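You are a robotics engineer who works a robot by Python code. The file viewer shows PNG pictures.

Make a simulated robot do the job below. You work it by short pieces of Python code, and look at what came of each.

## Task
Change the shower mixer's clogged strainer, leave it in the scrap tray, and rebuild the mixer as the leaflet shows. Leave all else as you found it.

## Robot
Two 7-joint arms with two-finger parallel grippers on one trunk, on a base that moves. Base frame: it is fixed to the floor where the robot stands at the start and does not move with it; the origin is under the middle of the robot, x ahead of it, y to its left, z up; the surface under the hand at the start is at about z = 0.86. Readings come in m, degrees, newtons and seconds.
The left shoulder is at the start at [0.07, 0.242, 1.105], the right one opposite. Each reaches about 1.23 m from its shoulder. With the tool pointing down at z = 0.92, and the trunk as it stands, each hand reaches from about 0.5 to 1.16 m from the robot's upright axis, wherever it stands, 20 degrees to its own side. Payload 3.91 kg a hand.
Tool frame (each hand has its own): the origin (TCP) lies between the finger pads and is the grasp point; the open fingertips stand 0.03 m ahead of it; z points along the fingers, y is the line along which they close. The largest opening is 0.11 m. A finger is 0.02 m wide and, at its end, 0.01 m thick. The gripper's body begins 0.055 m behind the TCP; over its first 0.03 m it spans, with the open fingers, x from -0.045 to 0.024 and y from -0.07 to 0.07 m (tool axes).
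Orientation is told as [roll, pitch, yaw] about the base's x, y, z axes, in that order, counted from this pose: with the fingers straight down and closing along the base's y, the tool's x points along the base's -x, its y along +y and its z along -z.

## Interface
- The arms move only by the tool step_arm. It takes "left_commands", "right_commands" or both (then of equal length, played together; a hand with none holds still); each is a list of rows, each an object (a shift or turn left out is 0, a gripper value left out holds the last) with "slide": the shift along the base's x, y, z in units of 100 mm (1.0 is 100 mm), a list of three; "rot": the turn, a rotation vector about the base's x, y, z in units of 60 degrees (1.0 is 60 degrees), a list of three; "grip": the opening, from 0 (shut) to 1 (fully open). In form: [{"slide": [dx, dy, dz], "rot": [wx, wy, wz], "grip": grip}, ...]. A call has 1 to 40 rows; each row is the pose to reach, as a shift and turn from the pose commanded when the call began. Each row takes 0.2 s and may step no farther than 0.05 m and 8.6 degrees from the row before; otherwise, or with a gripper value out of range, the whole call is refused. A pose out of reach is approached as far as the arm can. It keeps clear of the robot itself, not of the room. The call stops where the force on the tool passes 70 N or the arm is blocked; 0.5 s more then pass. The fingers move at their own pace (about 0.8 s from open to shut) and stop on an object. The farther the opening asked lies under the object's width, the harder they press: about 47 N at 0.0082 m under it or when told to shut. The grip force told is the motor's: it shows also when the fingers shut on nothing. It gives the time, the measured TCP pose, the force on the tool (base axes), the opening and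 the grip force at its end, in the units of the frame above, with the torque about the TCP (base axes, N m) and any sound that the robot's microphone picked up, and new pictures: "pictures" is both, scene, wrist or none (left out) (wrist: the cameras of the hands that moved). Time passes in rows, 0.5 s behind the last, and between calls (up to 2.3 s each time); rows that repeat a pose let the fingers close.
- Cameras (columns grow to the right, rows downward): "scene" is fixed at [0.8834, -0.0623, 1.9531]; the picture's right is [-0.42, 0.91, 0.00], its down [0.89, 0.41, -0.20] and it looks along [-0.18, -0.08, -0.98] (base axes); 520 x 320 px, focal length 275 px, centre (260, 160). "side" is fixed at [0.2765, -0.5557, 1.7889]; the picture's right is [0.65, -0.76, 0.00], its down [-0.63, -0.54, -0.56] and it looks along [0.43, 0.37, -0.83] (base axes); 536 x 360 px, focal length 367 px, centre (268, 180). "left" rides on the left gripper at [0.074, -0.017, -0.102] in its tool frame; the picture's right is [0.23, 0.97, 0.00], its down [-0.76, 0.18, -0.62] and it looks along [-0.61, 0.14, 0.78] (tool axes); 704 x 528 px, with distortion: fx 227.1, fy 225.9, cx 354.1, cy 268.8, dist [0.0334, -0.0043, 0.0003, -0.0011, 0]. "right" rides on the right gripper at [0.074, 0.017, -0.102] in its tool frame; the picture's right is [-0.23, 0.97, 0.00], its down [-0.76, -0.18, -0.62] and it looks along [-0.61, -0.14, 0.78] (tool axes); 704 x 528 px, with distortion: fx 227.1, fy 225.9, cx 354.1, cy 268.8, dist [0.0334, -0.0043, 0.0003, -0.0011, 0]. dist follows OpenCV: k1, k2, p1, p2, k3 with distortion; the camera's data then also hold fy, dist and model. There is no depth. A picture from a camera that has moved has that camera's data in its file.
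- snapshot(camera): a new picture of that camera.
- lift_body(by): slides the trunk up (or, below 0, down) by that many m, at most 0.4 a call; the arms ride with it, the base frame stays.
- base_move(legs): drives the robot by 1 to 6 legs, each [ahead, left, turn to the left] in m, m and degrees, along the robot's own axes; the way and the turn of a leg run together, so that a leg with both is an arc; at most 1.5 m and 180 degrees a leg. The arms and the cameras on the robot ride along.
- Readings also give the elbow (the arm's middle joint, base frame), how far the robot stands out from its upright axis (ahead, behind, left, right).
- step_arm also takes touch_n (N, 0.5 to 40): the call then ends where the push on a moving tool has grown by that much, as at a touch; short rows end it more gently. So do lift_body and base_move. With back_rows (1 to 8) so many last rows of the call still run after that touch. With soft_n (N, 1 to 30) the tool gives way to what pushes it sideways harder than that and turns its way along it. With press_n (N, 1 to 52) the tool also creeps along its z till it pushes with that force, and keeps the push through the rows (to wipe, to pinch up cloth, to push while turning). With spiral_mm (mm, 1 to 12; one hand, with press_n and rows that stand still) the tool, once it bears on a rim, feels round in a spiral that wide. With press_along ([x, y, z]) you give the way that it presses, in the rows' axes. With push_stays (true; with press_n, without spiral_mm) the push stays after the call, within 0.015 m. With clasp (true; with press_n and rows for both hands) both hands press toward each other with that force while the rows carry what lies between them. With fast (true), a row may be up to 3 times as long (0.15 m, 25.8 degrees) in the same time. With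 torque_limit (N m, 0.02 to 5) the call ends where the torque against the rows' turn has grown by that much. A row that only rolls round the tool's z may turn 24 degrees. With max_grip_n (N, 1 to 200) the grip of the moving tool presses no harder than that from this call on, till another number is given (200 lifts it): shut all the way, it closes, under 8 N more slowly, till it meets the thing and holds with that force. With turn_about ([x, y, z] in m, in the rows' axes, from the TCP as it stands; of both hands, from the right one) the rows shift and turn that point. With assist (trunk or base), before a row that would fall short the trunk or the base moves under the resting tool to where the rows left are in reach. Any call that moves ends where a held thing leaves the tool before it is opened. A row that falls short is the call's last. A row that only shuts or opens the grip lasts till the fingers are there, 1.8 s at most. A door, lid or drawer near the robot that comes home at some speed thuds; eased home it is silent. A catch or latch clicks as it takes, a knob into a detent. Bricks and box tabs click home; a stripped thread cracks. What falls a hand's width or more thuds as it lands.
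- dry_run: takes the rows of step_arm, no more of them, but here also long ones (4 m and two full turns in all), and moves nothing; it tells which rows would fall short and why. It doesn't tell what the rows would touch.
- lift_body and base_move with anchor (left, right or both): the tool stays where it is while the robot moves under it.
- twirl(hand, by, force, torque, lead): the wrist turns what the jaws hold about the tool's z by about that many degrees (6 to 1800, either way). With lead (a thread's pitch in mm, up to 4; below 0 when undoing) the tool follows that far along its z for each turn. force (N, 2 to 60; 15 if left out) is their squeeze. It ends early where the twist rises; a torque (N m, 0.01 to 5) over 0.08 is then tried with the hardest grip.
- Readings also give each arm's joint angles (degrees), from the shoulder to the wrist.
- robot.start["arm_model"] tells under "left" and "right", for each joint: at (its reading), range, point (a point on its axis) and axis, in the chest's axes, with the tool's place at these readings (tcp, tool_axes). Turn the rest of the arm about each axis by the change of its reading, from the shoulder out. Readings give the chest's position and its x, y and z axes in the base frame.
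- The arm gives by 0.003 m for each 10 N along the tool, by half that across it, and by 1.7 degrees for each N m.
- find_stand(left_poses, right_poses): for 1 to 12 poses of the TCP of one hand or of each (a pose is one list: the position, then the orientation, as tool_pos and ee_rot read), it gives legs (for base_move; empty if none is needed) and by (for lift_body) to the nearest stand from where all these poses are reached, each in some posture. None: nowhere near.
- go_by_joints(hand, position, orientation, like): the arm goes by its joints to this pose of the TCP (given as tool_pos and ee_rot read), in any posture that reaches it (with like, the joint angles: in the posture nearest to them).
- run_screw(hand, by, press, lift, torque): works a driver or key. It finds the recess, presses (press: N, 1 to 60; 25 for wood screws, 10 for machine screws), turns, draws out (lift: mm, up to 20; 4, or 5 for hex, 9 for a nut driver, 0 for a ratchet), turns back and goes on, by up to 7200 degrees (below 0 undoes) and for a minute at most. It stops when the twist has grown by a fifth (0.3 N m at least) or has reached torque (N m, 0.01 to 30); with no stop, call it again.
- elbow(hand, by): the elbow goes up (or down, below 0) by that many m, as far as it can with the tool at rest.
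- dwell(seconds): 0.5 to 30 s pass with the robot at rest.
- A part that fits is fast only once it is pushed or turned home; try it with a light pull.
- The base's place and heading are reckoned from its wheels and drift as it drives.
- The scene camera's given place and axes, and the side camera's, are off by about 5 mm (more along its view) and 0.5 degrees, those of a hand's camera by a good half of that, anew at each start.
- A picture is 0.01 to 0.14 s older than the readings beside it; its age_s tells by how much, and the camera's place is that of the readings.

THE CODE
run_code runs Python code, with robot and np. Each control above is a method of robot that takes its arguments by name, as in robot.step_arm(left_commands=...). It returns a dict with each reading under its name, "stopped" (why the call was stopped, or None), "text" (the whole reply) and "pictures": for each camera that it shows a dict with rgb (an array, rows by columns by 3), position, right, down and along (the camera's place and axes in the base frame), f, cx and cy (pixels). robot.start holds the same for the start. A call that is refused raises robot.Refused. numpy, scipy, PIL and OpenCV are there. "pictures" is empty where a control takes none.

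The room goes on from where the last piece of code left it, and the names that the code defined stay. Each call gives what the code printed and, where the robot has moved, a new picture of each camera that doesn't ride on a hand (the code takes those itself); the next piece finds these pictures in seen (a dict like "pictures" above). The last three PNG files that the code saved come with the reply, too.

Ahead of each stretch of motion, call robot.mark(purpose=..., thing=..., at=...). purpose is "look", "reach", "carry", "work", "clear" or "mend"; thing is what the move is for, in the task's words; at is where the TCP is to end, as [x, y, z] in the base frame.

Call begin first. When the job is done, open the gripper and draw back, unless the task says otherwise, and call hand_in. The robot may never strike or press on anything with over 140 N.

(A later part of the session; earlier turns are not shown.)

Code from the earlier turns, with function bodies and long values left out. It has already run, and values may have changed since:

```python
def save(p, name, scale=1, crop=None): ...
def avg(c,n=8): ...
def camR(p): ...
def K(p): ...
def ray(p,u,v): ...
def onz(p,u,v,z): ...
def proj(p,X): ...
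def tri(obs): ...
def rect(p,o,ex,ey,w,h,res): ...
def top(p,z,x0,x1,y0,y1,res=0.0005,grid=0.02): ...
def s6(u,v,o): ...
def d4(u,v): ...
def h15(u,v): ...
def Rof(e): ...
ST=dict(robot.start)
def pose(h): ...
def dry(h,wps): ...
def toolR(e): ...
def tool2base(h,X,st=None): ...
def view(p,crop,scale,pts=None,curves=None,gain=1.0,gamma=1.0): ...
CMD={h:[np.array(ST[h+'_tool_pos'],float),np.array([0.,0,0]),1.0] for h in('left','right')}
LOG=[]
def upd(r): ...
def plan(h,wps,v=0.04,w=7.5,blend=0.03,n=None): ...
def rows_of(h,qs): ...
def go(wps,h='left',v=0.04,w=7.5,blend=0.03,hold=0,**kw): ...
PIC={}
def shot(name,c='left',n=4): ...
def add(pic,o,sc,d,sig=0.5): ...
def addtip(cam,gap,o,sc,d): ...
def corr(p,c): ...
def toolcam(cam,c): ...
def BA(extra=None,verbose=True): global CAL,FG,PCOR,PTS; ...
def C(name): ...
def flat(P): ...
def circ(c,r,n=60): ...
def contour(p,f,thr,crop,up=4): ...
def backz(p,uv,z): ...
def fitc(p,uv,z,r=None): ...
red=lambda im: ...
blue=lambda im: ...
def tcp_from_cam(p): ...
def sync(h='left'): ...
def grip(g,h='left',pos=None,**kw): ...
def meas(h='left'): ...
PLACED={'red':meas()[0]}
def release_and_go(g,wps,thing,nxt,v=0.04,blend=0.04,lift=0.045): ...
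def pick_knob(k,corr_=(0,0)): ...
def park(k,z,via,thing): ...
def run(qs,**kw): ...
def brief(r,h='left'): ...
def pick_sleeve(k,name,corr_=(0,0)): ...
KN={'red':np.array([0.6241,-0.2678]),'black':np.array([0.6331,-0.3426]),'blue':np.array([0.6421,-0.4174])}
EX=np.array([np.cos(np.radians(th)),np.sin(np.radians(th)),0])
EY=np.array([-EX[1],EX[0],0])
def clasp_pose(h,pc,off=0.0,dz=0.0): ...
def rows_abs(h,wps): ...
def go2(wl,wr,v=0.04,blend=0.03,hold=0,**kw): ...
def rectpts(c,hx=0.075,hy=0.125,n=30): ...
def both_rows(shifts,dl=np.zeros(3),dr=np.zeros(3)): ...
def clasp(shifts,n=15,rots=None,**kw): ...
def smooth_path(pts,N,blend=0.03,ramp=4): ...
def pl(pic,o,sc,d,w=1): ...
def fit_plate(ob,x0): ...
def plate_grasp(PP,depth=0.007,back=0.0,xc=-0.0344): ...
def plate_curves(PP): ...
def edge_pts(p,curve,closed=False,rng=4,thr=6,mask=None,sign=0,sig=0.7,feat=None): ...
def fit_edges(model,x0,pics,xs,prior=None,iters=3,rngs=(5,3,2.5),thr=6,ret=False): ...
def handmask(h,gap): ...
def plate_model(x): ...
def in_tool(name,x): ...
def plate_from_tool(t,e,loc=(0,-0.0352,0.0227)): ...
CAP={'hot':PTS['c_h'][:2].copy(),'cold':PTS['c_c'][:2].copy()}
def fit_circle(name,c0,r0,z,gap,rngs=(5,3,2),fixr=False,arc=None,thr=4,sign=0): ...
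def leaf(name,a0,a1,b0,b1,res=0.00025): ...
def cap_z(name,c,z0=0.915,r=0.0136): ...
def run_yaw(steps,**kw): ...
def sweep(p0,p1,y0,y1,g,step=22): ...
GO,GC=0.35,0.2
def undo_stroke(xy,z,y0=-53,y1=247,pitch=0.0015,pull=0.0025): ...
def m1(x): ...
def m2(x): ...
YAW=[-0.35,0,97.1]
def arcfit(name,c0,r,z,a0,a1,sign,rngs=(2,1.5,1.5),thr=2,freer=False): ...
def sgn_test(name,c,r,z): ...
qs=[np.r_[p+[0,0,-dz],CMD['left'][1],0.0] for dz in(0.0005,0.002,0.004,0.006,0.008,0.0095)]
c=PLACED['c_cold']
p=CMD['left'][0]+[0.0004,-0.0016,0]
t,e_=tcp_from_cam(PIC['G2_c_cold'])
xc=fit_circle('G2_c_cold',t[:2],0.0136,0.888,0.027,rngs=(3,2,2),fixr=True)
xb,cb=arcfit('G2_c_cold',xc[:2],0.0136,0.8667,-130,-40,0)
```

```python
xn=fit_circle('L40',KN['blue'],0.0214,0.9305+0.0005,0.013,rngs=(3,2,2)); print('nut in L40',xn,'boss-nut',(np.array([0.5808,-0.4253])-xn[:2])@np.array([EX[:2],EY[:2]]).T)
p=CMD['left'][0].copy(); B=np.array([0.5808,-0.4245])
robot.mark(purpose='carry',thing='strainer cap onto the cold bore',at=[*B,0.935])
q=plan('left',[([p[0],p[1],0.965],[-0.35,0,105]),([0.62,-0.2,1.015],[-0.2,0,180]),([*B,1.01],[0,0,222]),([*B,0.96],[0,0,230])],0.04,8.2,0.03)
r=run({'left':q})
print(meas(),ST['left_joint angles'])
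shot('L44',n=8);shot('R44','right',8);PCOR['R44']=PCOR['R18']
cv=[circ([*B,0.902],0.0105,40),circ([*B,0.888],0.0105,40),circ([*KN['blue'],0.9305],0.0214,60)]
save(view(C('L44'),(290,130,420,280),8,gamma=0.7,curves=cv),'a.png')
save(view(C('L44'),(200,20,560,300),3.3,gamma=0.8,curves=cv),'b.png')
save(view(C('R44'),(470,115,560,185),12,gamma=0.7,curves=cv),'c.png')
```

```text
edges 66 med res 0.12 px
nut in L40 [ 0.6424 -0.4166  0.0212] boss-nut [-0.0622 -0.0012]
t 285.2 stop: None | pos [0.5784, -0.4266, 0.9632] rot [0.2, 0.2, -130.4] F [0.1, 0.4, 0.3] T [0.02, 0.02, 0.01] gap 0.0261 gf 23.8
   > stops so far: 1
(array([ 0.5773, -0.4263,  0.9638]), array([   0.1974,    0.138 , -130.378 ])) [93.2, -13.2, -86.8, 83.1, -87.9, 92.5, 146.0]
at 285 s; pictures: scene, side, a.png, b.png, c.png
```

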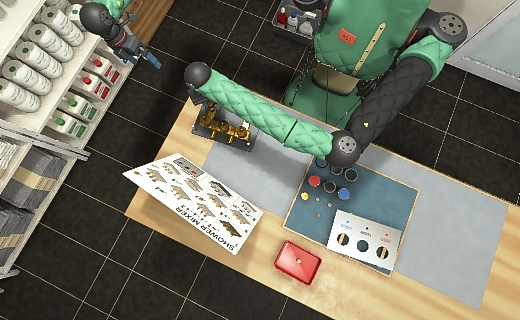

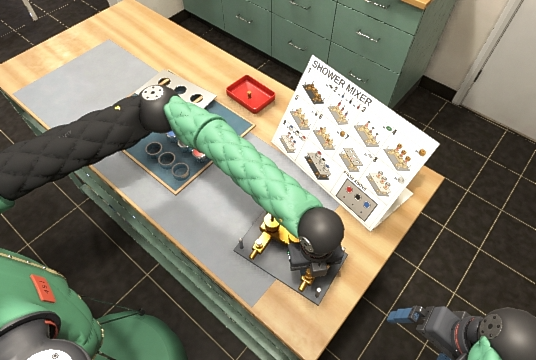

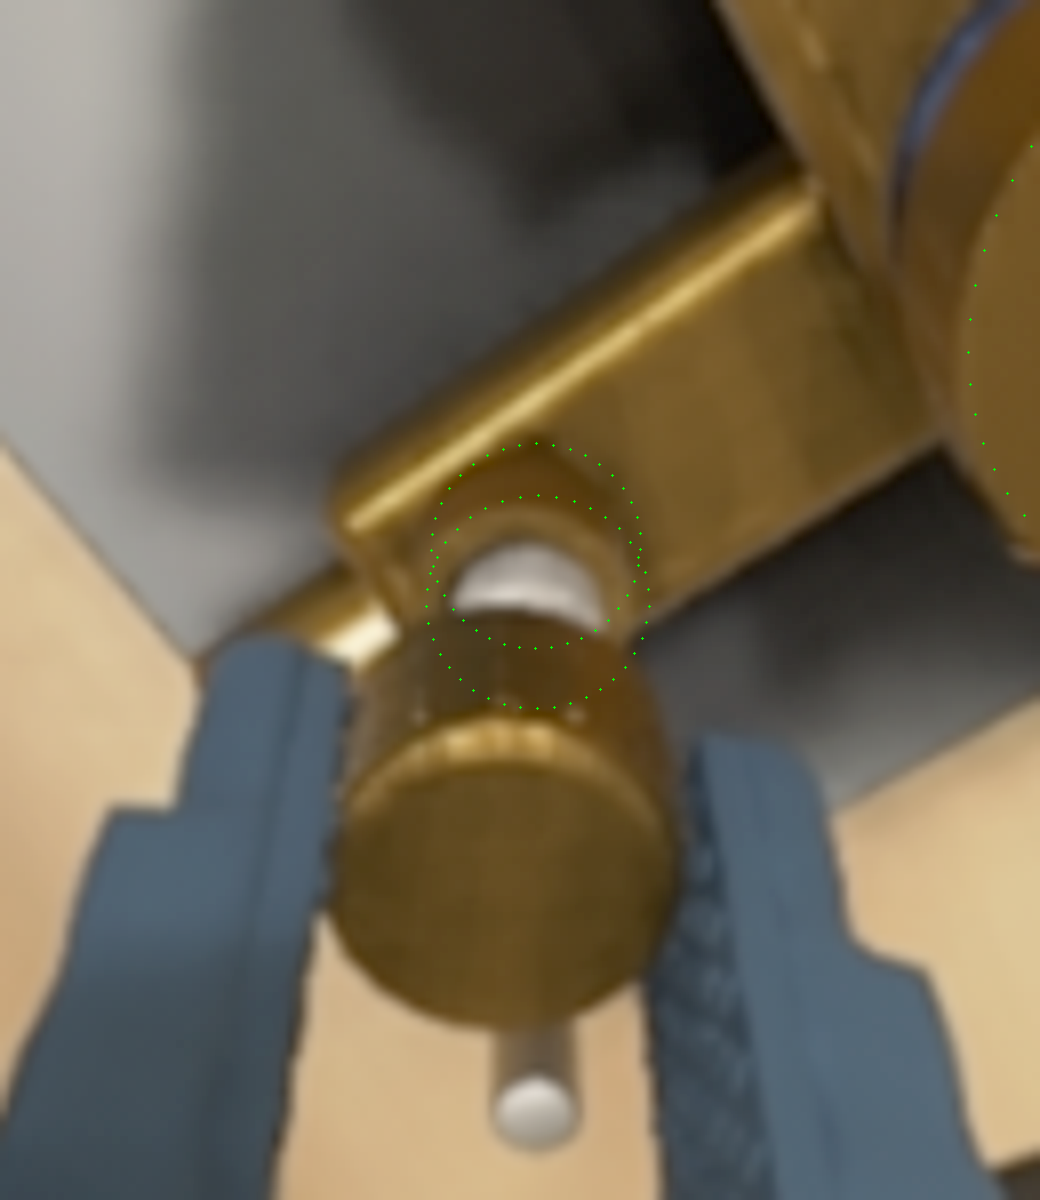

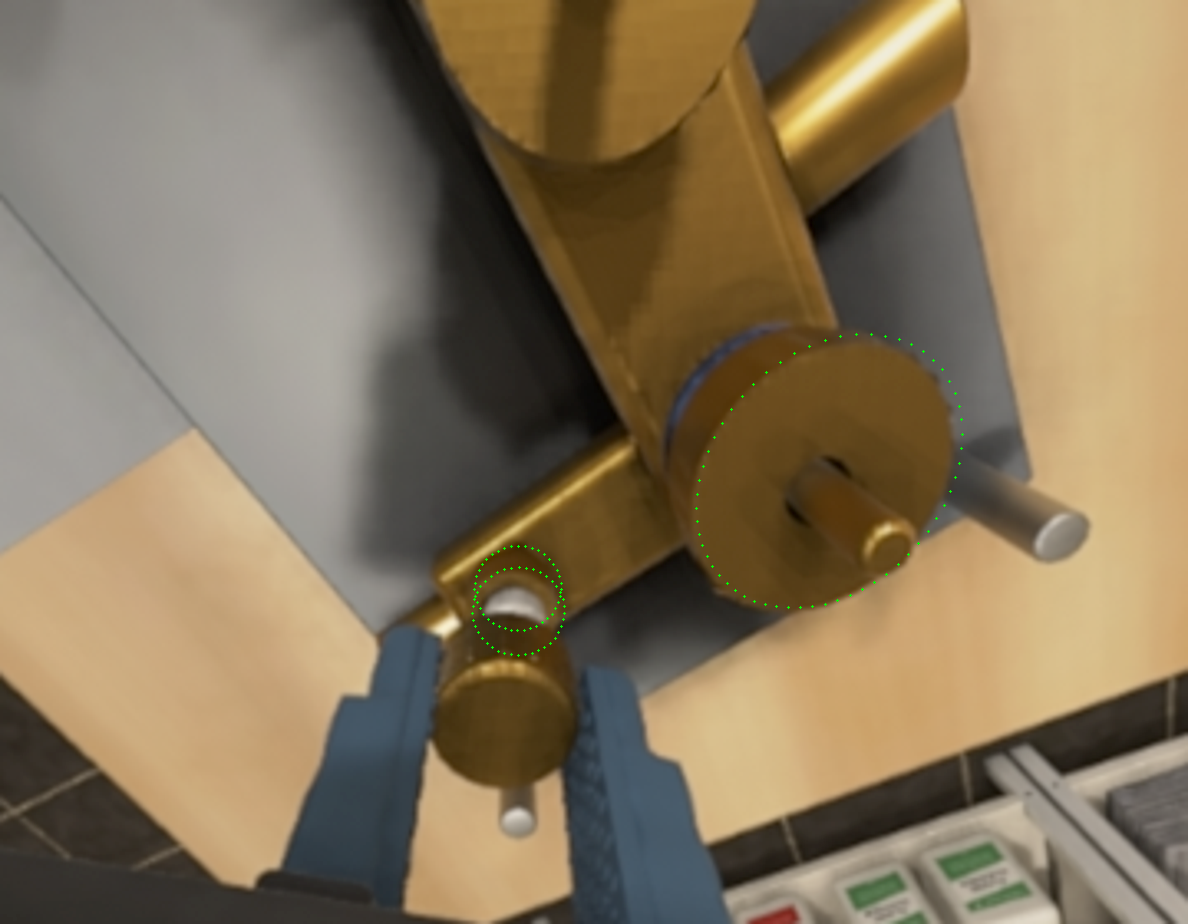

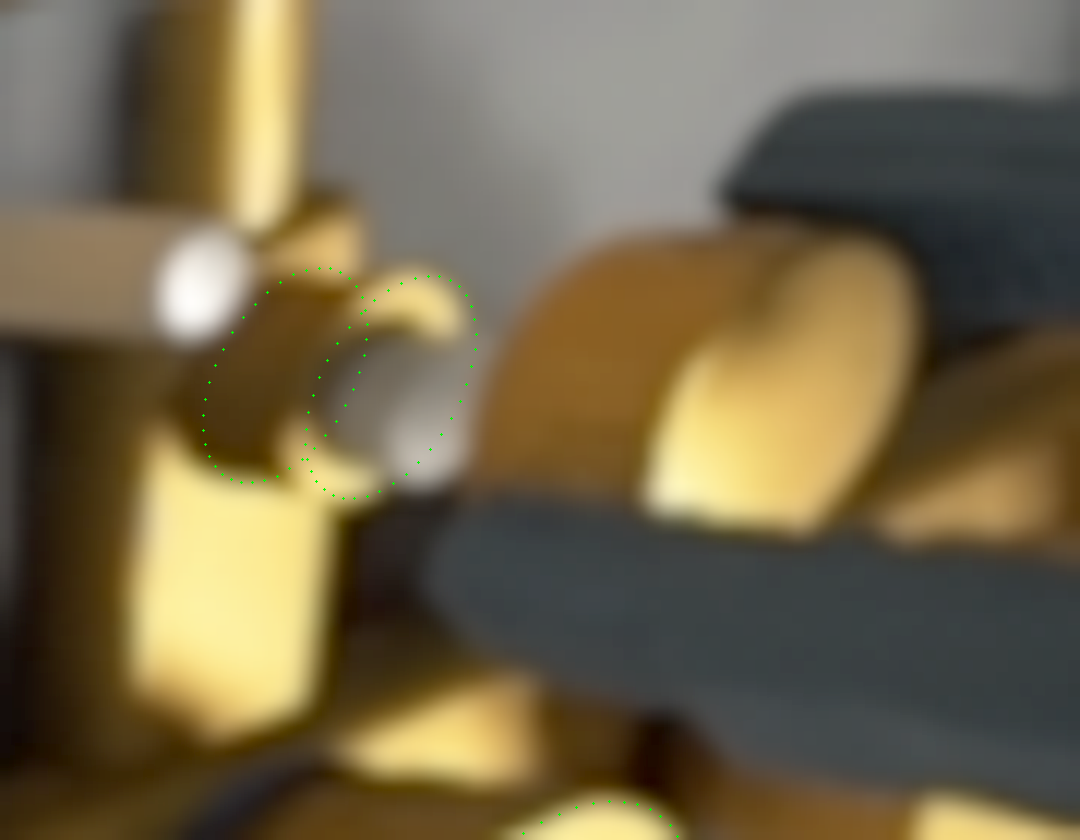

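```python
def boss_offset(name,B,kn):
    t,e_=tcp_from_cam(PIC[name]); dz=t[2]-meas()[0][2]
    cam=np.array(C(name)['position']); a=np.degrees(np.arctan2(cam[1]-B[1],cam[0]-B[0]))
    xn=fit_circle(name,kn,0.0212,0.9305+dz,0.027,rngs=(5,3,2),thr=2,fixr=True)
    b0=xn[:2]-0.0623*EX[:2]-0.0005*EY[:2]
    x1,c1=arcfit(name,b0,0.0105,0.902+dz,a-60,a+60,0,thr=1)
    x2,c2=arcfit(name,b0,0.007,0.9025+dz,a-55,a+55,0,thr=3)
    print('t',t,'from nut',b0-t[:2],'boss rim',x1[:2]-t[:2],'head',x2[:2]-t[:2])
    save(view(C(name),(290,130,420,280),8,gamma=0.7,curves=[c1,c2,circ([*xn[:2],0.9305+dz],0.0212,90)]),'a.png')
    return np.array([b0,x1[:2],x2[:2]])-t[:2]
d=boss_offset('L44',B,KN['blue'])
```

```text
edges 70 med res 0.21 px
  edges 43 med res 0.10 px
  edges 43 med res 0.07 px
t [ 0.5762 -0.426   0.9645] from nut [0.0026 0.0005] boss rim [0.0026 0.0018] head [0.0032 0.001 ]
at 285 s; pictures: a.png
```

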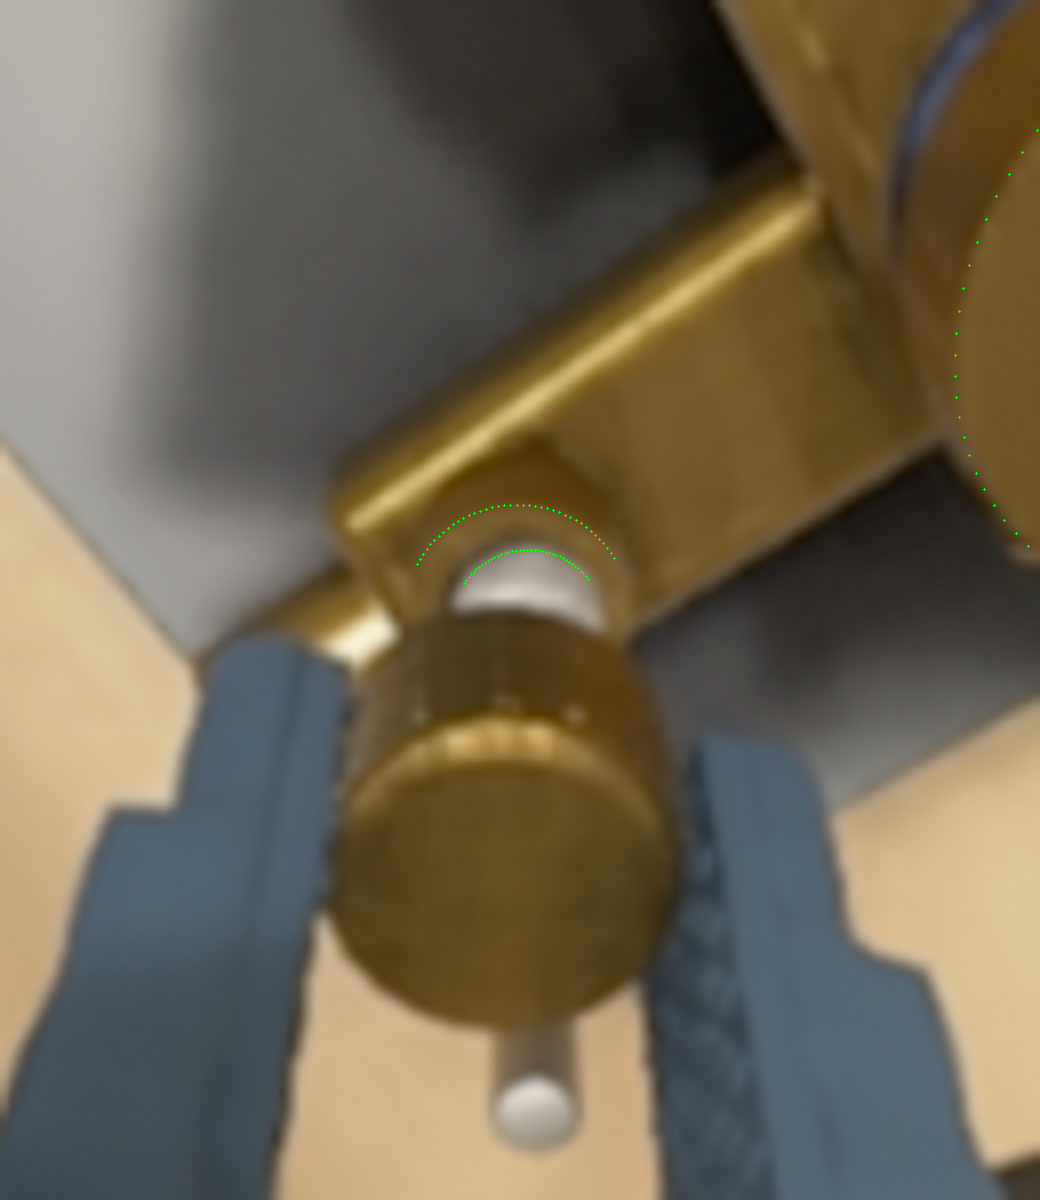

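```python
CMD['left'][0][2]=0.9638
p=CMD['left'][0]+[0.0027,0.0015,0]
r=run_yaw([(np.r_[p[:2],z],230,0.2) for z in(0.96,0.955,0.95,0.946,0.943,0.941,0.939,0.937,0.935,0.933,0.931)],touch_n=4)
t,e=meas(); print(t,e)
if r['stopped']: CMD['left'][0][2]=t[2]
shot('R45','right',8);PCOR['R45']=PCOR['R18']
save(np.vstack([view(C('R45'),(470,115,560,175),10,gamma=0.7),view(C('R34'),(470,115,560,175),10,gamma=0.7)]),'a.png')
```

```text
t 287.4 stop: stopped in row 9 (left hand): the force on the tool changed by as much as was asked; the commanded pose now lies on the row's line, as far along as the tool got | pos [0.5832, -0.4208, 0.9385] rot [0.2, 0.2, -130.5] F [-0.1, 0.8, 0.2] T [-0.02, -0.01, 0.0] gap 0.0261 gf 23.5
   > stops so far: 1
   mean F None j [91.9, -12.8, -88.3, 83.2, -89.0, 91.2, 145.6] ["left joints allow a turn about the tool's z of: [310.0, -30.0]"]
[ 0.5822 -0.4213  0.9387] [   0.2626    0.1338 -130.5572]
at 287 s; pictures: scene, side, a.png
```

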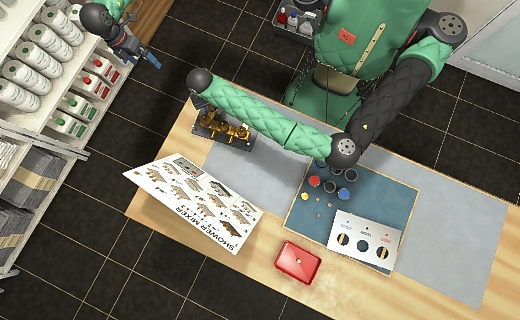

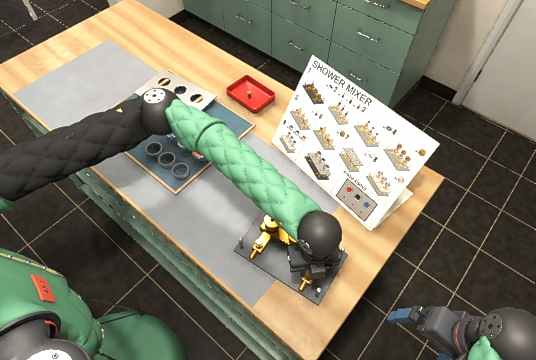

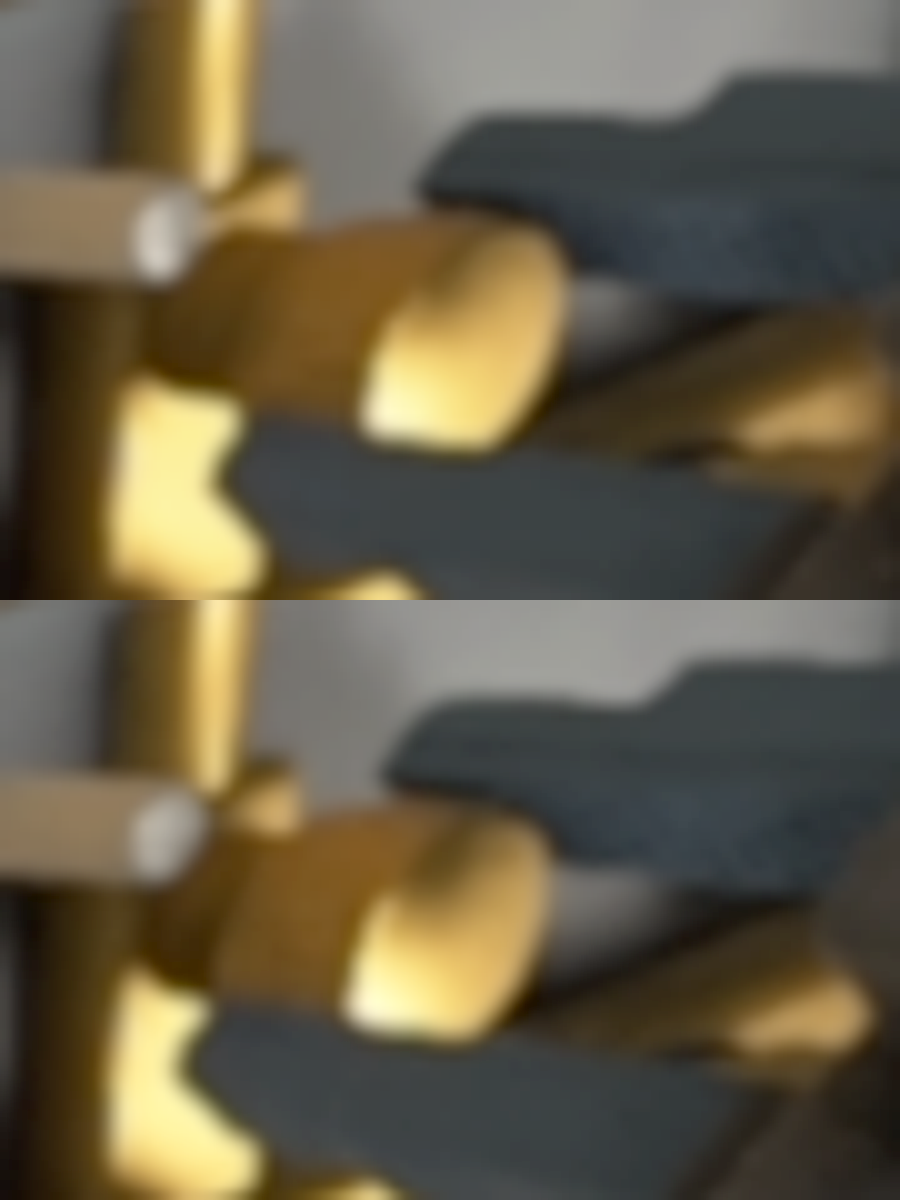

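```python
def nut_offset(name,kn,gap=0.027):
    t,e_=tcp_from_cam(PIC[name]); m=meas()[0]; dz=t[2]-m[2]
    xn=fit_circle(name,kn,0.0212,0.9305+dz,gap,rngs=(5,3,2),thr=2,fixr=True)
    b0=xn[:2]-0.0623*EX[:2]-0.0002*EY[:2]
    save(view(C(name),(200,20,560,300),3.3,gamma=0.8,curves=[circ([*xn[:2],0.9305+dz],0.0212,90),circ([*b0,0.888+dz],0.0105,40)]),'a.png')
    print('tcp',t,'reading',ST['left_tool_pos'],'boss-tcp',b0-t[:2]); return b0-t[:2]
shot('L45',n=8); d=nut_offset('L45',KN['blue']); print(CMD['left'])
```

```text
edges 70 med res 0.13 px
tcp [ 0.5811 -0.4217  0.9389] reading [0.5832, -0.4208, 0.9385] boss-tcp [-0.0019 -0.0028]
[array([ 0.5835, -0.423 ,  0.9387]), array([  0. ,   0. , 229.5]), 0.2]
at 287 s; pictures: a.png
```

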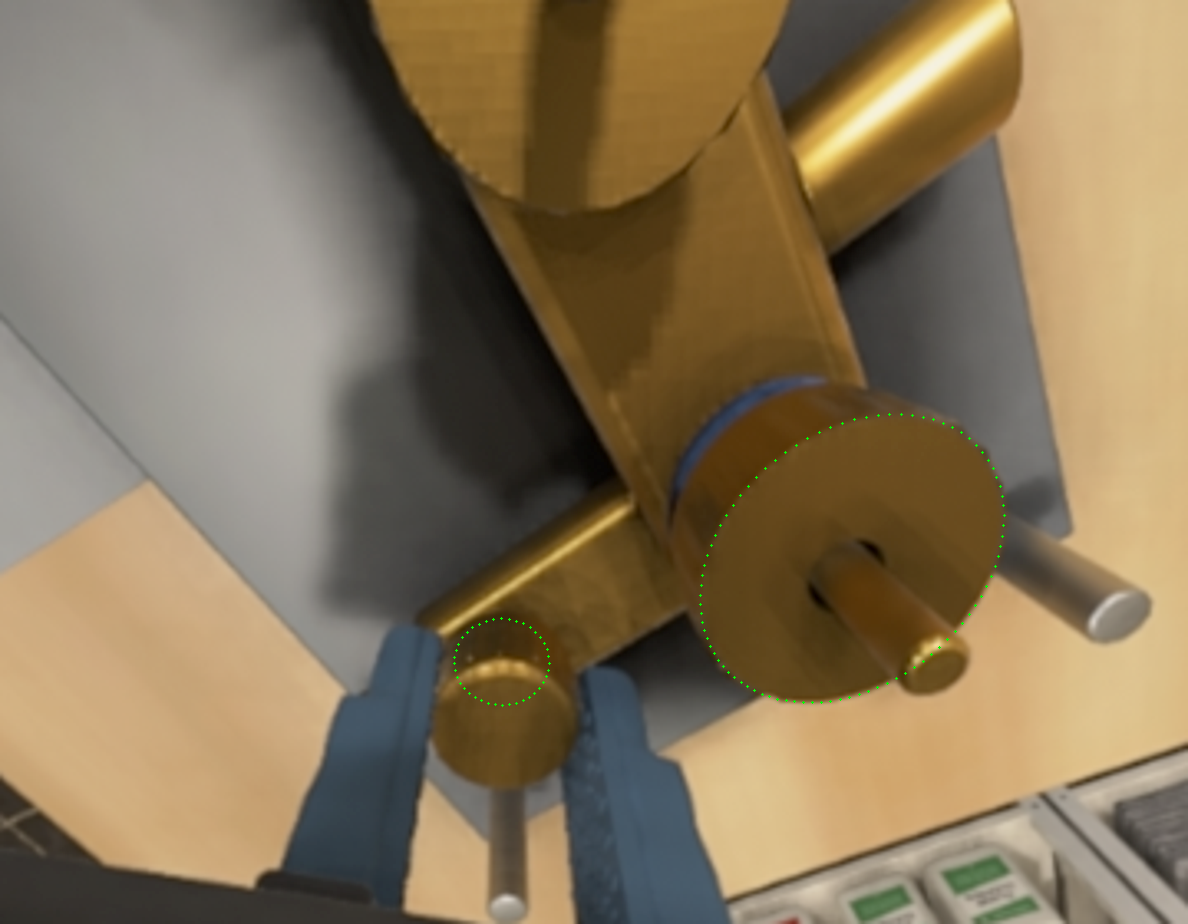

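```python
CMD['left'][1][2]=230
p=CMD['left'][0]+[-0.0016,-0.0024,0.0003]
r=run_yaw([(p,230,0.2)])
shot('L46',n=4); d=nut_offset('L46',KN['blue'])
def press(n,rows=4,**kw):
    r=robot.step_arm(left_commands=[{}]*rows,press_n=n,**kw); upd(r); LOG.append({k:v for k,v in r.items() if k!='pictures'}); brief(r); print('   mean F',r.get('left_mean force'))
    t,e=meas(); print('   ',t,e); return r,t
```

```text
t 288.0 stop: None | pos [0.5801, -0.425, 0.9386] rot [0.2, 0.3, -130.5] F [0.6, 0.6, -0.8] T [0.0, -0.02, -0.05] gap 0.0261 gf 23.2
   > stops so far: 1
   mean F None j [91.9, -13.1, -88.3, 83.1, -89.0, 91.2, 145.7] ["left joints allow a turn about the tool's z of: [310.0, -30.0]"]
  edges 72 med res 0.20 px
tcp [ 0.5785 -0.4253  0.9379] reading [0.5801, -0.425, 0.9386] boss-tcp [0.0005 0.0005]
at 288 s; pictures: scene, side, a.png
```

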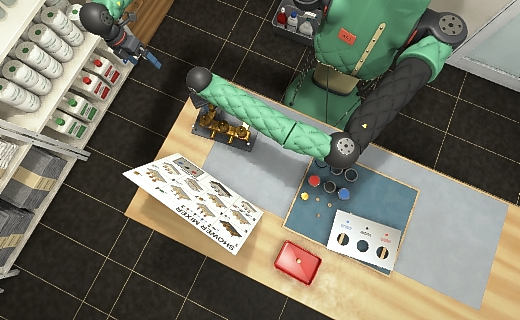

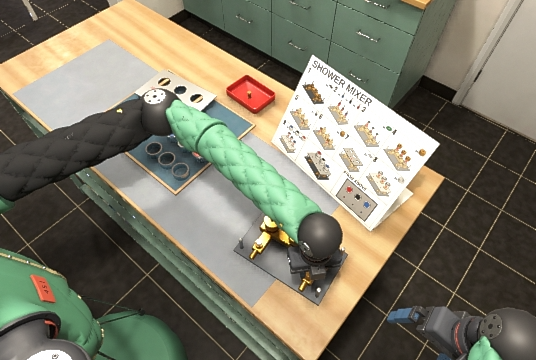

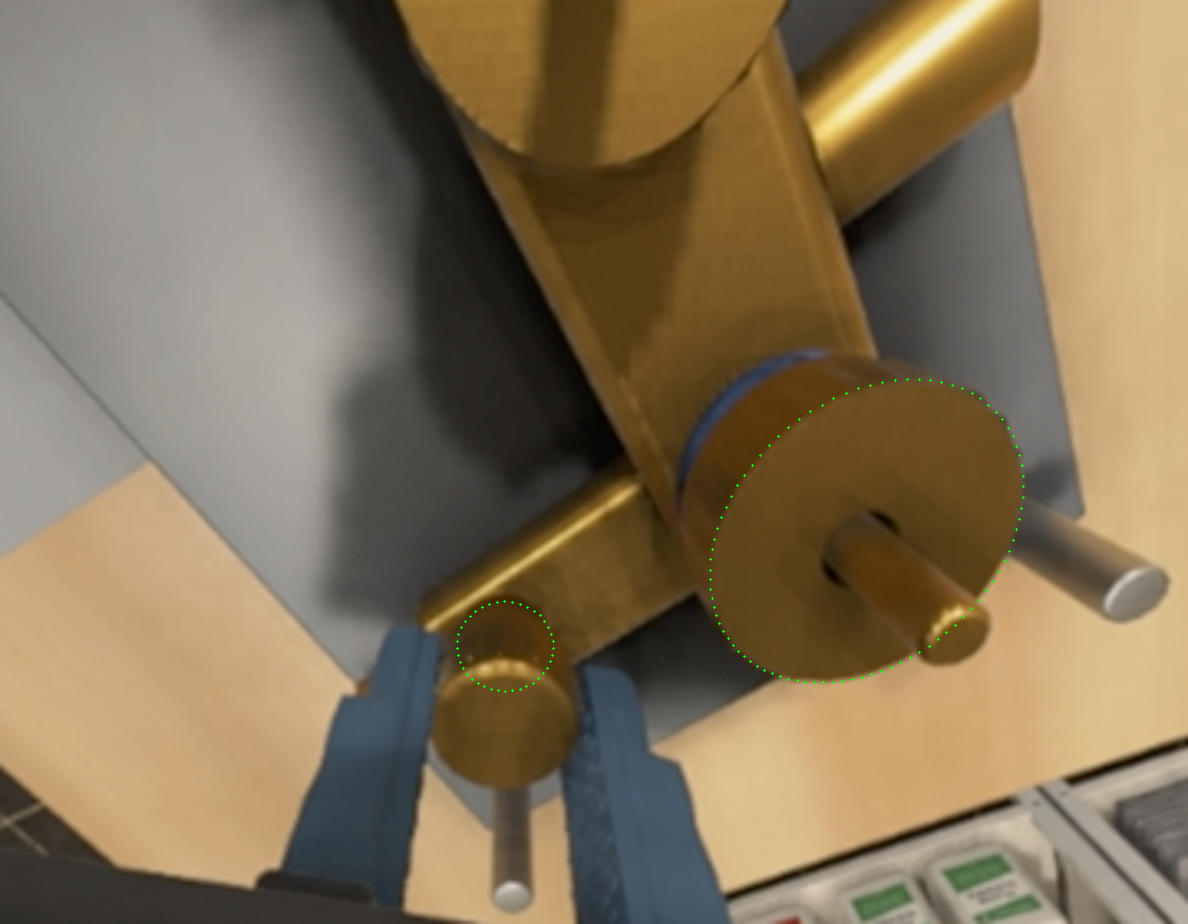

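```python
r,t=press(6,rows=2,spiral_mm=2)
shot('L47',n=4); d=nut_offset('L47',KN['blue'])
shot('R47','right',8);PCOR['R47']=PCOR['R18']
save(np.vstack([view(C('R47'),(470,115,560,175),10,gamma=0.7),view(C('R34'),(470,115,560,175),10,gamma=0.7)]),'b.png')
```

```text
t 293.0 stop: stopped in row 2 (left hand): it sank and bears again, or is held from two sides; the commanded pose is now the measured one | pos [0.5808, -0.4244, 0.9322] rot [0.3, 0.1, -130.1] F [0.5, -4.8, -1.0] T [-0.06, -0.04, 0.03] gap 0.0261 gf 23.1
   > the left tool went since the first touch: [0.0, 0.0001, -0.0001]
   > stops so far: 1
   mean F [0.16, 0.02, 4.73]
    [ 0.5797 -0.425   0.9326] [   0.3022    0.0027 -130.0986]
  edges 70 med res 0.17 px
tcp [ 0.5786 -0.4257  0.933 ] reading [0.5808, -0.4244, 0.9322] boss-tcp [0.0002 0.0003]
at 293 s; pictures: scene, side, a.png, b.png
```

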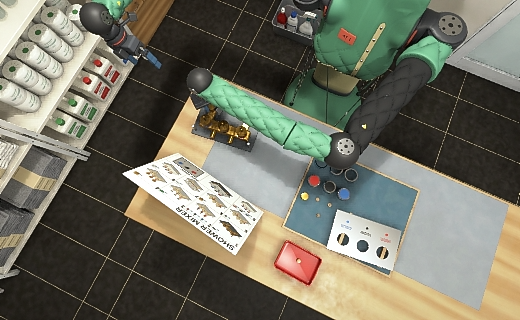

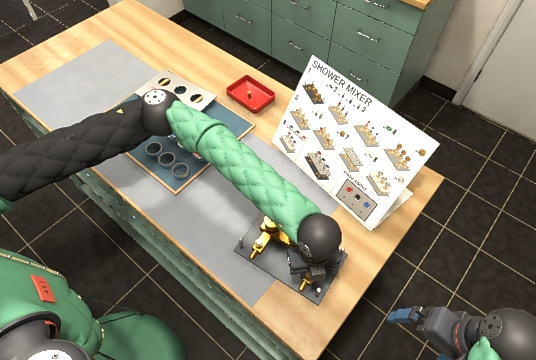

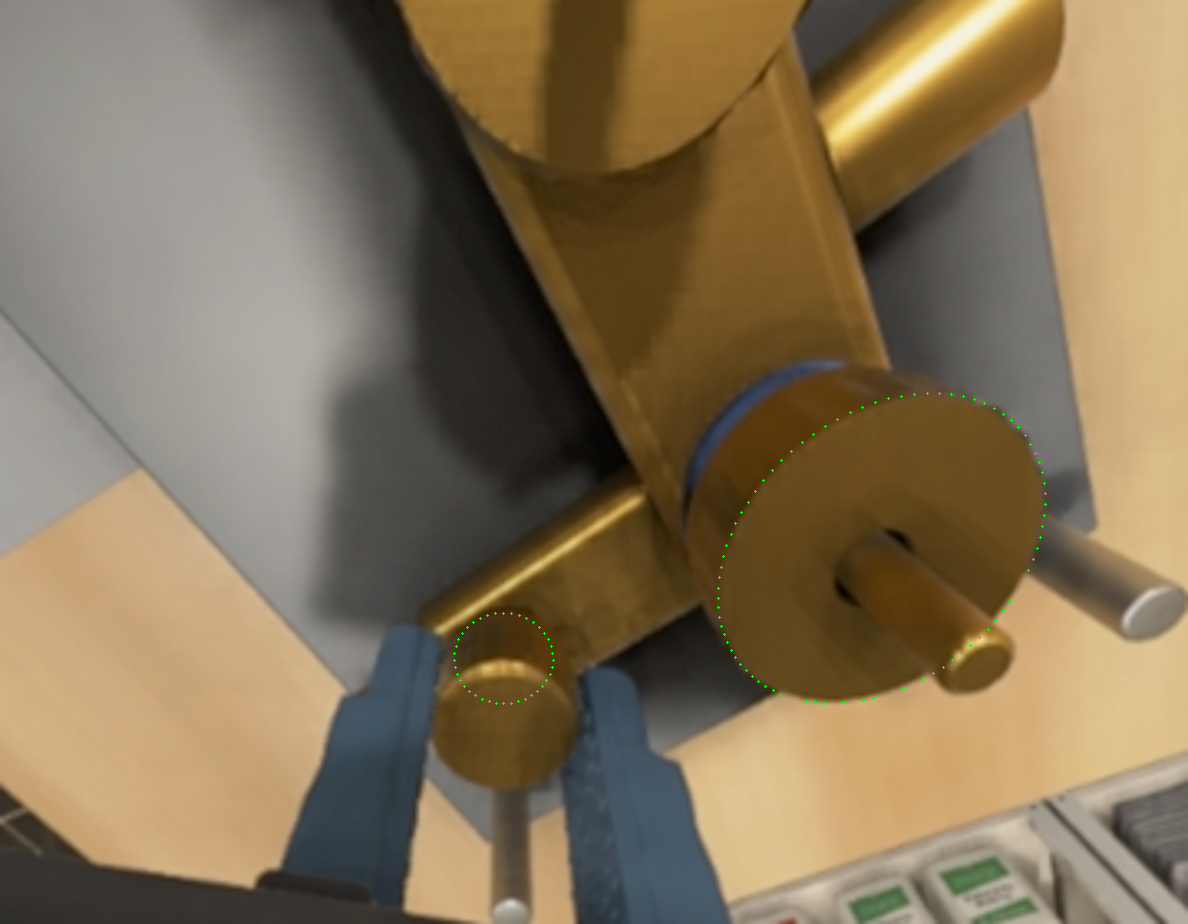

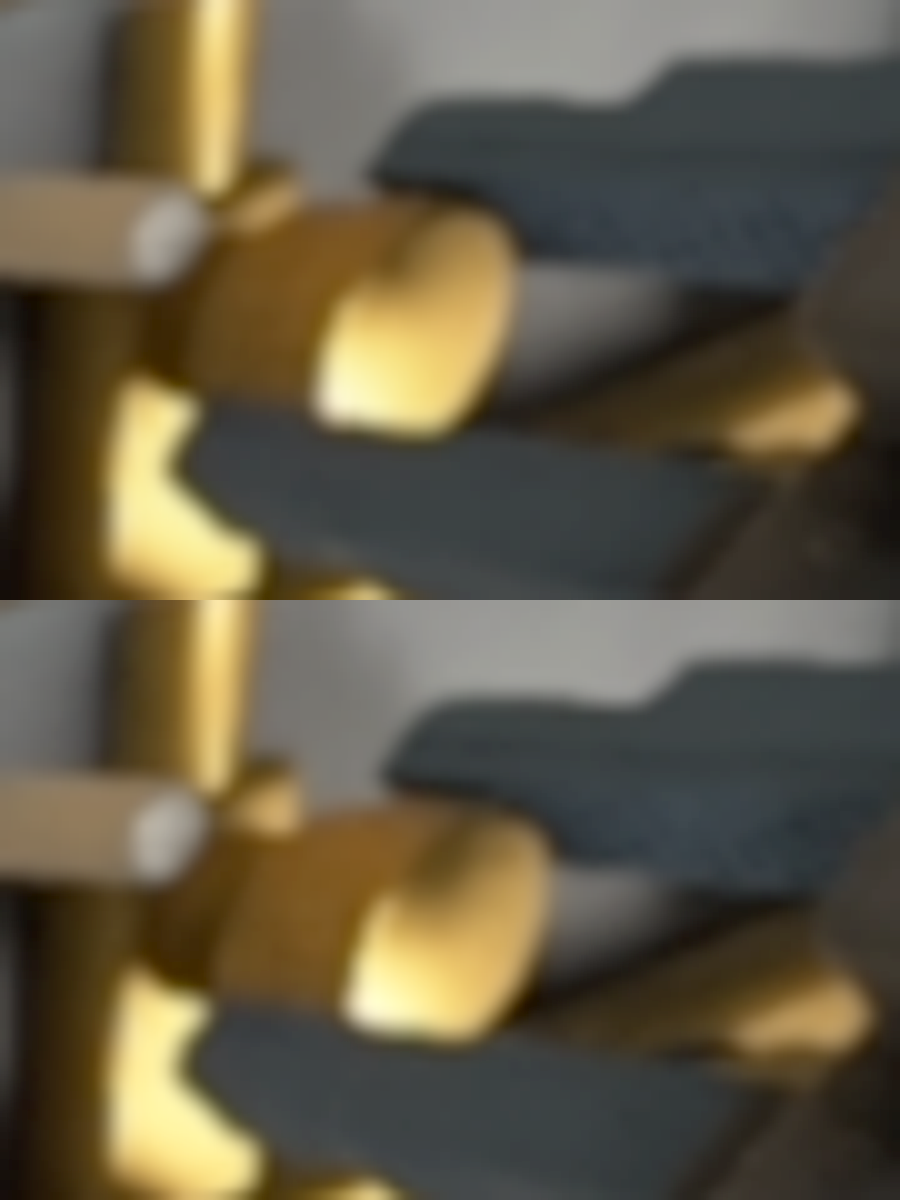

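```python
CMD['left']=[np.array([0.5808,-0.4244,0.9326]),np.array([0,0,230.]),0.2]
robot.mark(purpose='work',thing='strainer cap at COLD, screw on',at=[0.5808,-0.4244,0.929])
p=CMD['left'][0].copy()
r=run_yaw(sweep(p,p,230,-70,0.2,step=20),press_n=4,torque_limit=0.15)
t,e=meas(); print(t,e); CMD['left'][0][2]=t[2]
```

```text
t 297.3 stop: None | pos [0.5815, -0.4242, 0.9326] rot [0.4, -0.1, -70.0] F [1.8, -2.2, 1.5] T [-0.07, -0.02, 0.02] gap 0.0261 gf 23.1
   > stops so far: 1
   mean F None j [91.7, -13.1, -88.7, 83.2, -89.4, 90.8, -153.7] ["left joints allow a turn about the tool's z of: [10.0, -330.0]"]
[ 0.5813 -0.4247  0.9327] [  0.4104  -0.0896 -70.0009]
at 297 s; pictures: scene, side
```

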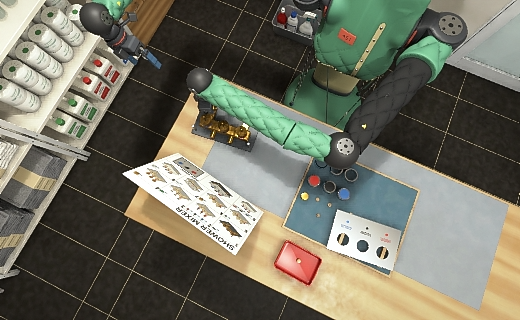

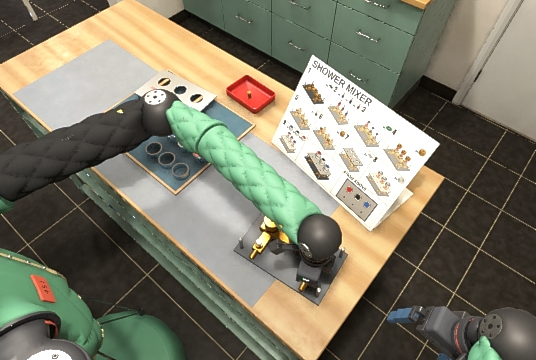

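```python
def tighten_stroke(gc=0.2,tl=0.15,pn=4,y0=230,y1=-70,step=20,dxy=(0,0)):
    p,e,g=CMD['left']; p=p.copy(); a=p+[dxy[0],dxy[1],0]
    r=run_yaw([(p,e[2],GO)]+sweep(p,a,e[2],y0,GO)+[(a,y0,gc)])
    r=run_yaw(sweep(a,a,y0,y1,gc,step=step),press_n=pn,torque_limit=tl)
    t,e=meas(); print('   ->',t,e); CMD['left'][0][2]=t[2]
    return r
for i in range(2):
    r=tighten_stroke()
    if r['stopped']: break
```

```text
t 301.9 stop: None | pos [0.5809, -0.424, 0.9314] rot [0.2, 0.3, -129.9] F [0.6, 3.7, 1.4] T [-0.04, -0.07, -0.05] gap 0.0271 gf 28.1
   > stops so far: 1
   mean F None j [94.4, -13.1, -91.4, 83.1, -86.3, 88.0, 146.2] ["left joints allow a turn about the tool's z of: [310.0, -30.0]"]
t 306.2 stop: None | pos [0.581, -0.4234, 0.9293] rot [0.2, 0.1, -70.2] F [-1.4, 1.5, 1.6] T [0.0, -0.02, 0.02] gap 0.0271 gf 27.7
   > stops so far: 1
   mean F None j [92.0, -13.1, -89.2, 83.0, -88.5, 90.4, -154.1] ["left joints allow a turn about the tool's z of: [10.0, -330.0]"]
   -> [ 0.5804 -0.4239  0.9304] [  0.1791   0.1578 -70.2144]
t 310.3 stop: None | pos [0.5811, -0.4238, 0.9299] rot [0.1, 0.0, -129.8] F [-3.2, 1.8, -0.3] T [0.03, 0.0, 0.04] gap 0.0266 gf 21.2
   > stops so far: 1
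   mean F None j [96.0, -13.2, -93.2, 83.0, -84.2, 85.9, 146.0] ["left joints allow a turn about the tool's z of: [310.0, -30.0]"]
t 314.6 stop: None | pos [0.5817, -0.4248, 0.9277] rot [0.2, 0.1, -70.3] F [-1.2, 2.0, 3.7] T [-0.01, 0.0, 0.05] gap 0.0263 gf 22.7
   > stops so far: 1
   mean F None j [92.3, -13.2, -89.8, 82.8, -88.4, 89.8, -154.2] ["left joints allow a turn about the tool's z of: [10.0, -330.0]"]
   -> [ 0.5814 -0.4254  0.9281] [  0.387    0.1306 -70.1446]
at 315 s; pictures: scene, side
```

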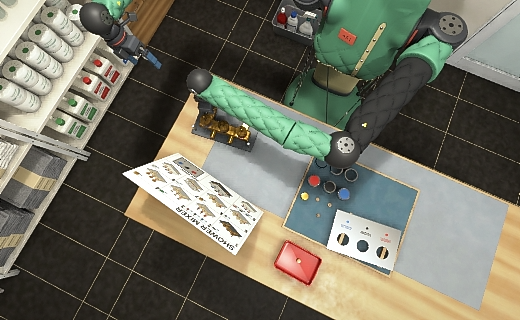

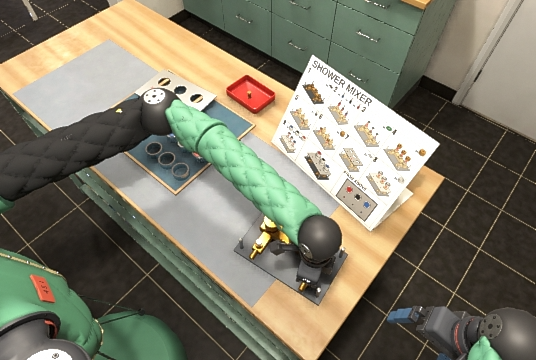

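```python
CMD['left'][0][2]=0.9281
r=tighten_stroke(gc=0.16,tl=0.22,pn=3,step=12)
print(r['text'])
```

```text
t 319.1 stop: None | pos [0.5794, -0.4253, 0.9273] rot [0.0, 0.2, -130.1] F [-1.9, 1.7, 0.0] T [0.04, 0.0, -0.01] gap 0.0262 gf 40.9
   > stops so far: 1
   mean F None j [97.4, -13.3, -94.8, 83.0, -82.7, 84.2, 145.7] ["left joints allow a turn about the tool's z of: [310.0, -30.0]"]
t 324.4 stop: stopped in row 20 (left hand): the torque grew by the amount asked; the commanded pose is now the measured one | pos [0.5817, -0.4243, 0.9247] rot [0.2, 0.0, 4.8] F [2.2, -0.8, -0.2] T [-0.1, -0.12, -0.03] gap 0.0261 gf 40.9
   > stops so far: 1
   mean F None j [93.1, -13.0, -90.7, 83.0, -87.3, 88.7, -79.2] ["left joints allow a turn about the tool's z of: [90.0, -250.0]"]
   -> [ 0.5816 -0.4248  0.9254] [ 0.1535 -0.0012  4.8423]
time_s: 324.4
left_tool_pos: [0.5817, -0.4243, 0.9247]
left_ee_rot: [0.2, 0.0, 4.8]
left_contact_force: [2.2, -0.8, -0.2]
left_ft_torque: [-0.1, -0.12, -0.03]
left_finger_gap: 0.0261
left_finger_force: 40.9
left_joint angles: [93.1, -13.0, -90.7, 83.0, -87.3, 88.7, -79.2]
left_elbow: [0.5898, 0.0832, 1.1323]
right_tool_pos: [0.5694, -0.6815, 1.0601]
right_ee_rot: [19.5, 0.4, 4.6]
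right_contact_force: [0.5, 0.1, 0.0]
right_ft_torque: [0.0, 0.06, -0.02]
right_finger_gap: 0.1102
right_finger_force: 0.0
right_joint angles: [59.8, 92.8, -45.2, 101.9, -66.2, 101.3, -170.2]
right_elbow: [0.0861, -0.783, 1.1261]
left joints allow a turn about the tool's z of: [90.0, -250.0]
trunk travel left (down, up): [-0.548, 0.392]
robot x, y, heading: [0.001, 0.0046, 0.1]
stands out: [0.675, 0.27, 0.316, 0.867]
chest position: [0.0083, -0.0079, 1.1024]
chest axes: [[1.0, -0.0002, -0.0079], [0.0002, 1.0, 0.0076], [0.0079, -0.0076, 0.9999]]
stops so far: 1
stopped in row 20 (left hand): the torque grew by the amount asked; the commanded pose is now the measured one
at 324 s; pictures: scene, side
```

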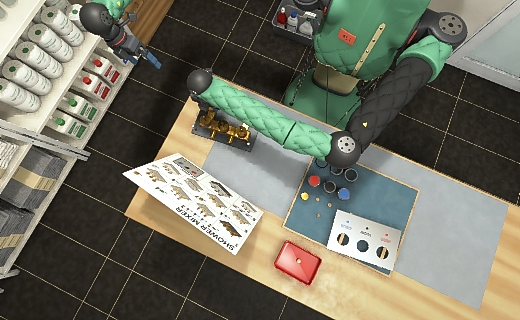

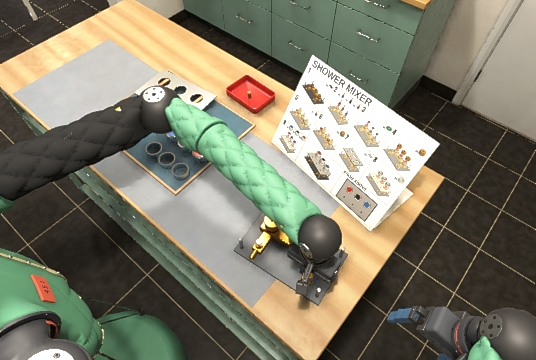

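```python
p=CMD['left'][0].copy(); y=CMD['left'][1][2]; print(y)
r=run_yaw(sweep(p,p,y,y-36,0.16,step=3),torque_limit=0.32)
print(meas())
```

```text
4.8
t 327.7 stop: stopped in row 8 (left hand): the torque grew by the amount asked; the commanded pose is now the measured one | pos [0.5816, -0.4246, 0.9247] rot [0.0, 0.1, -15.0] F [-1.0, -2.0, -0.1] T [-0.04, 0.02, -0.08] gap 0.0261 gf 41.0
   > stops so far: 1
   mean F None j [92.9, -13.0, -90.6, 82.9, -87.5, 88.9, -99.1] ["left joints allow a turn about the tool's z of: [70.0, -270.0]"]
(array([ 0.5814, -0.4249,  0.9248]), array([  0.0367,  -0.0216, -15.1432]))
at 328 s; pictures: scene, side
```

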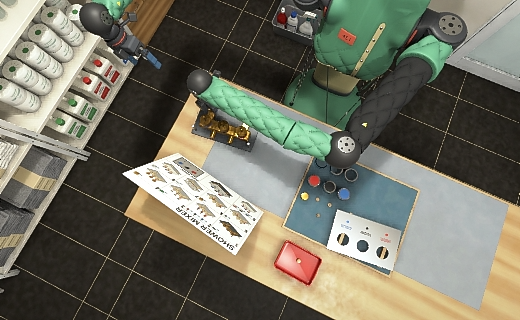

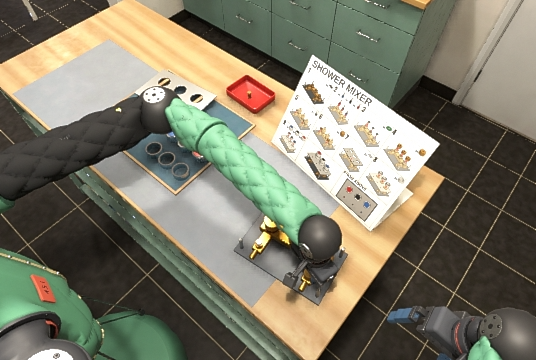

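```python
t,e=meas(); CMD['left']=[t.copy(),np.array([0,0,e[2]]),0.16]
c=PLACED['c_hot']; YAW=[0,0,97]
p=CMD['left'][0].copy()
robot.mark(purpose='clear',thing='strainer cap at COLD',at=[*p[:2],0.99])
grip(0.36)
robot.mark(purpose='reach',thing='strainer cap for HOT',at=[*c[:2],0.904])
r=go([([*p[:2],1.0],),([0.61,-0.2,1.01],[0,0,45]),([c[0],c[1]-0.001,0.96],YAW),([c[0],c[1]-0.001,0.904],)],blend=0.025,w=8.2)
print(meas())
shot('L48'); t,e_=tcp_from_cam(PIC['L48'])
dz=t[2]-meas()[0][2]
xc=fit_circle('L48',c[:2],0.0136,0.8878+dz,0.04,rngs=(4,2,2)); print(xc,t,xc[:2]-t[:2])
shot('R48','right',8);PCOR['R48']=PCOR['R18']
for n in('R18','R21','R48'): print(n,cap_z(n,CAP['cold']))
save(np.vstack([view(C('R48'),(470,115,560,175),10),view(C('R21'),(470,115,560,175),10)]),'a.png')
save(view(C('L48'),(290,160,420,280),8,curves=[circ([*xc[:2],0.8878+dz],xc[2],30),circ([*xc[:2],0.8667+dz],0.0136,30)],gamma=0.8),'b.png')
```

```text
t 328.5 stop: None | pos [0.5812, -0.4248, 0.9255] rot [0.1, 0.2, -14.9] F [0.5, 0.5, -0.1] T [0.0, -0.02, 0.0] gap 0.0391 gf 0.0
   > stops so far: 1
t 332.8 stop: None | pos [0.7438, 0.0587, 0.9039] rot [0.3, -0.1, 97.3] F [-0.1, 0.8, 0.2] T [-0.02, -0.01, 0.03] gap 0.0391 gf 0.0
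   > stops so far: 1
(array([0.7436, 0.0578, 0.9039]), array([ 0.3687,  0.0356, 97.3995]))
  edges 72 med res 0.13 px
[0.7432 0.0577 0.0137] [0.7434 0.0569 0.9039] [-0.0002  0.0008]
  edges 75 med res 0.23 px
R18 [ 0.9138 -0.0004  0.    ]
  edges 75 med res 0.23 px
R21 [ 0.9145 -0.0004  0.    ]
  edges 75 med res 0.23 px
R48 [0.9123 0.0007 0.    ]
at 333 s; pictures: scene, side, a.png, b.png
```

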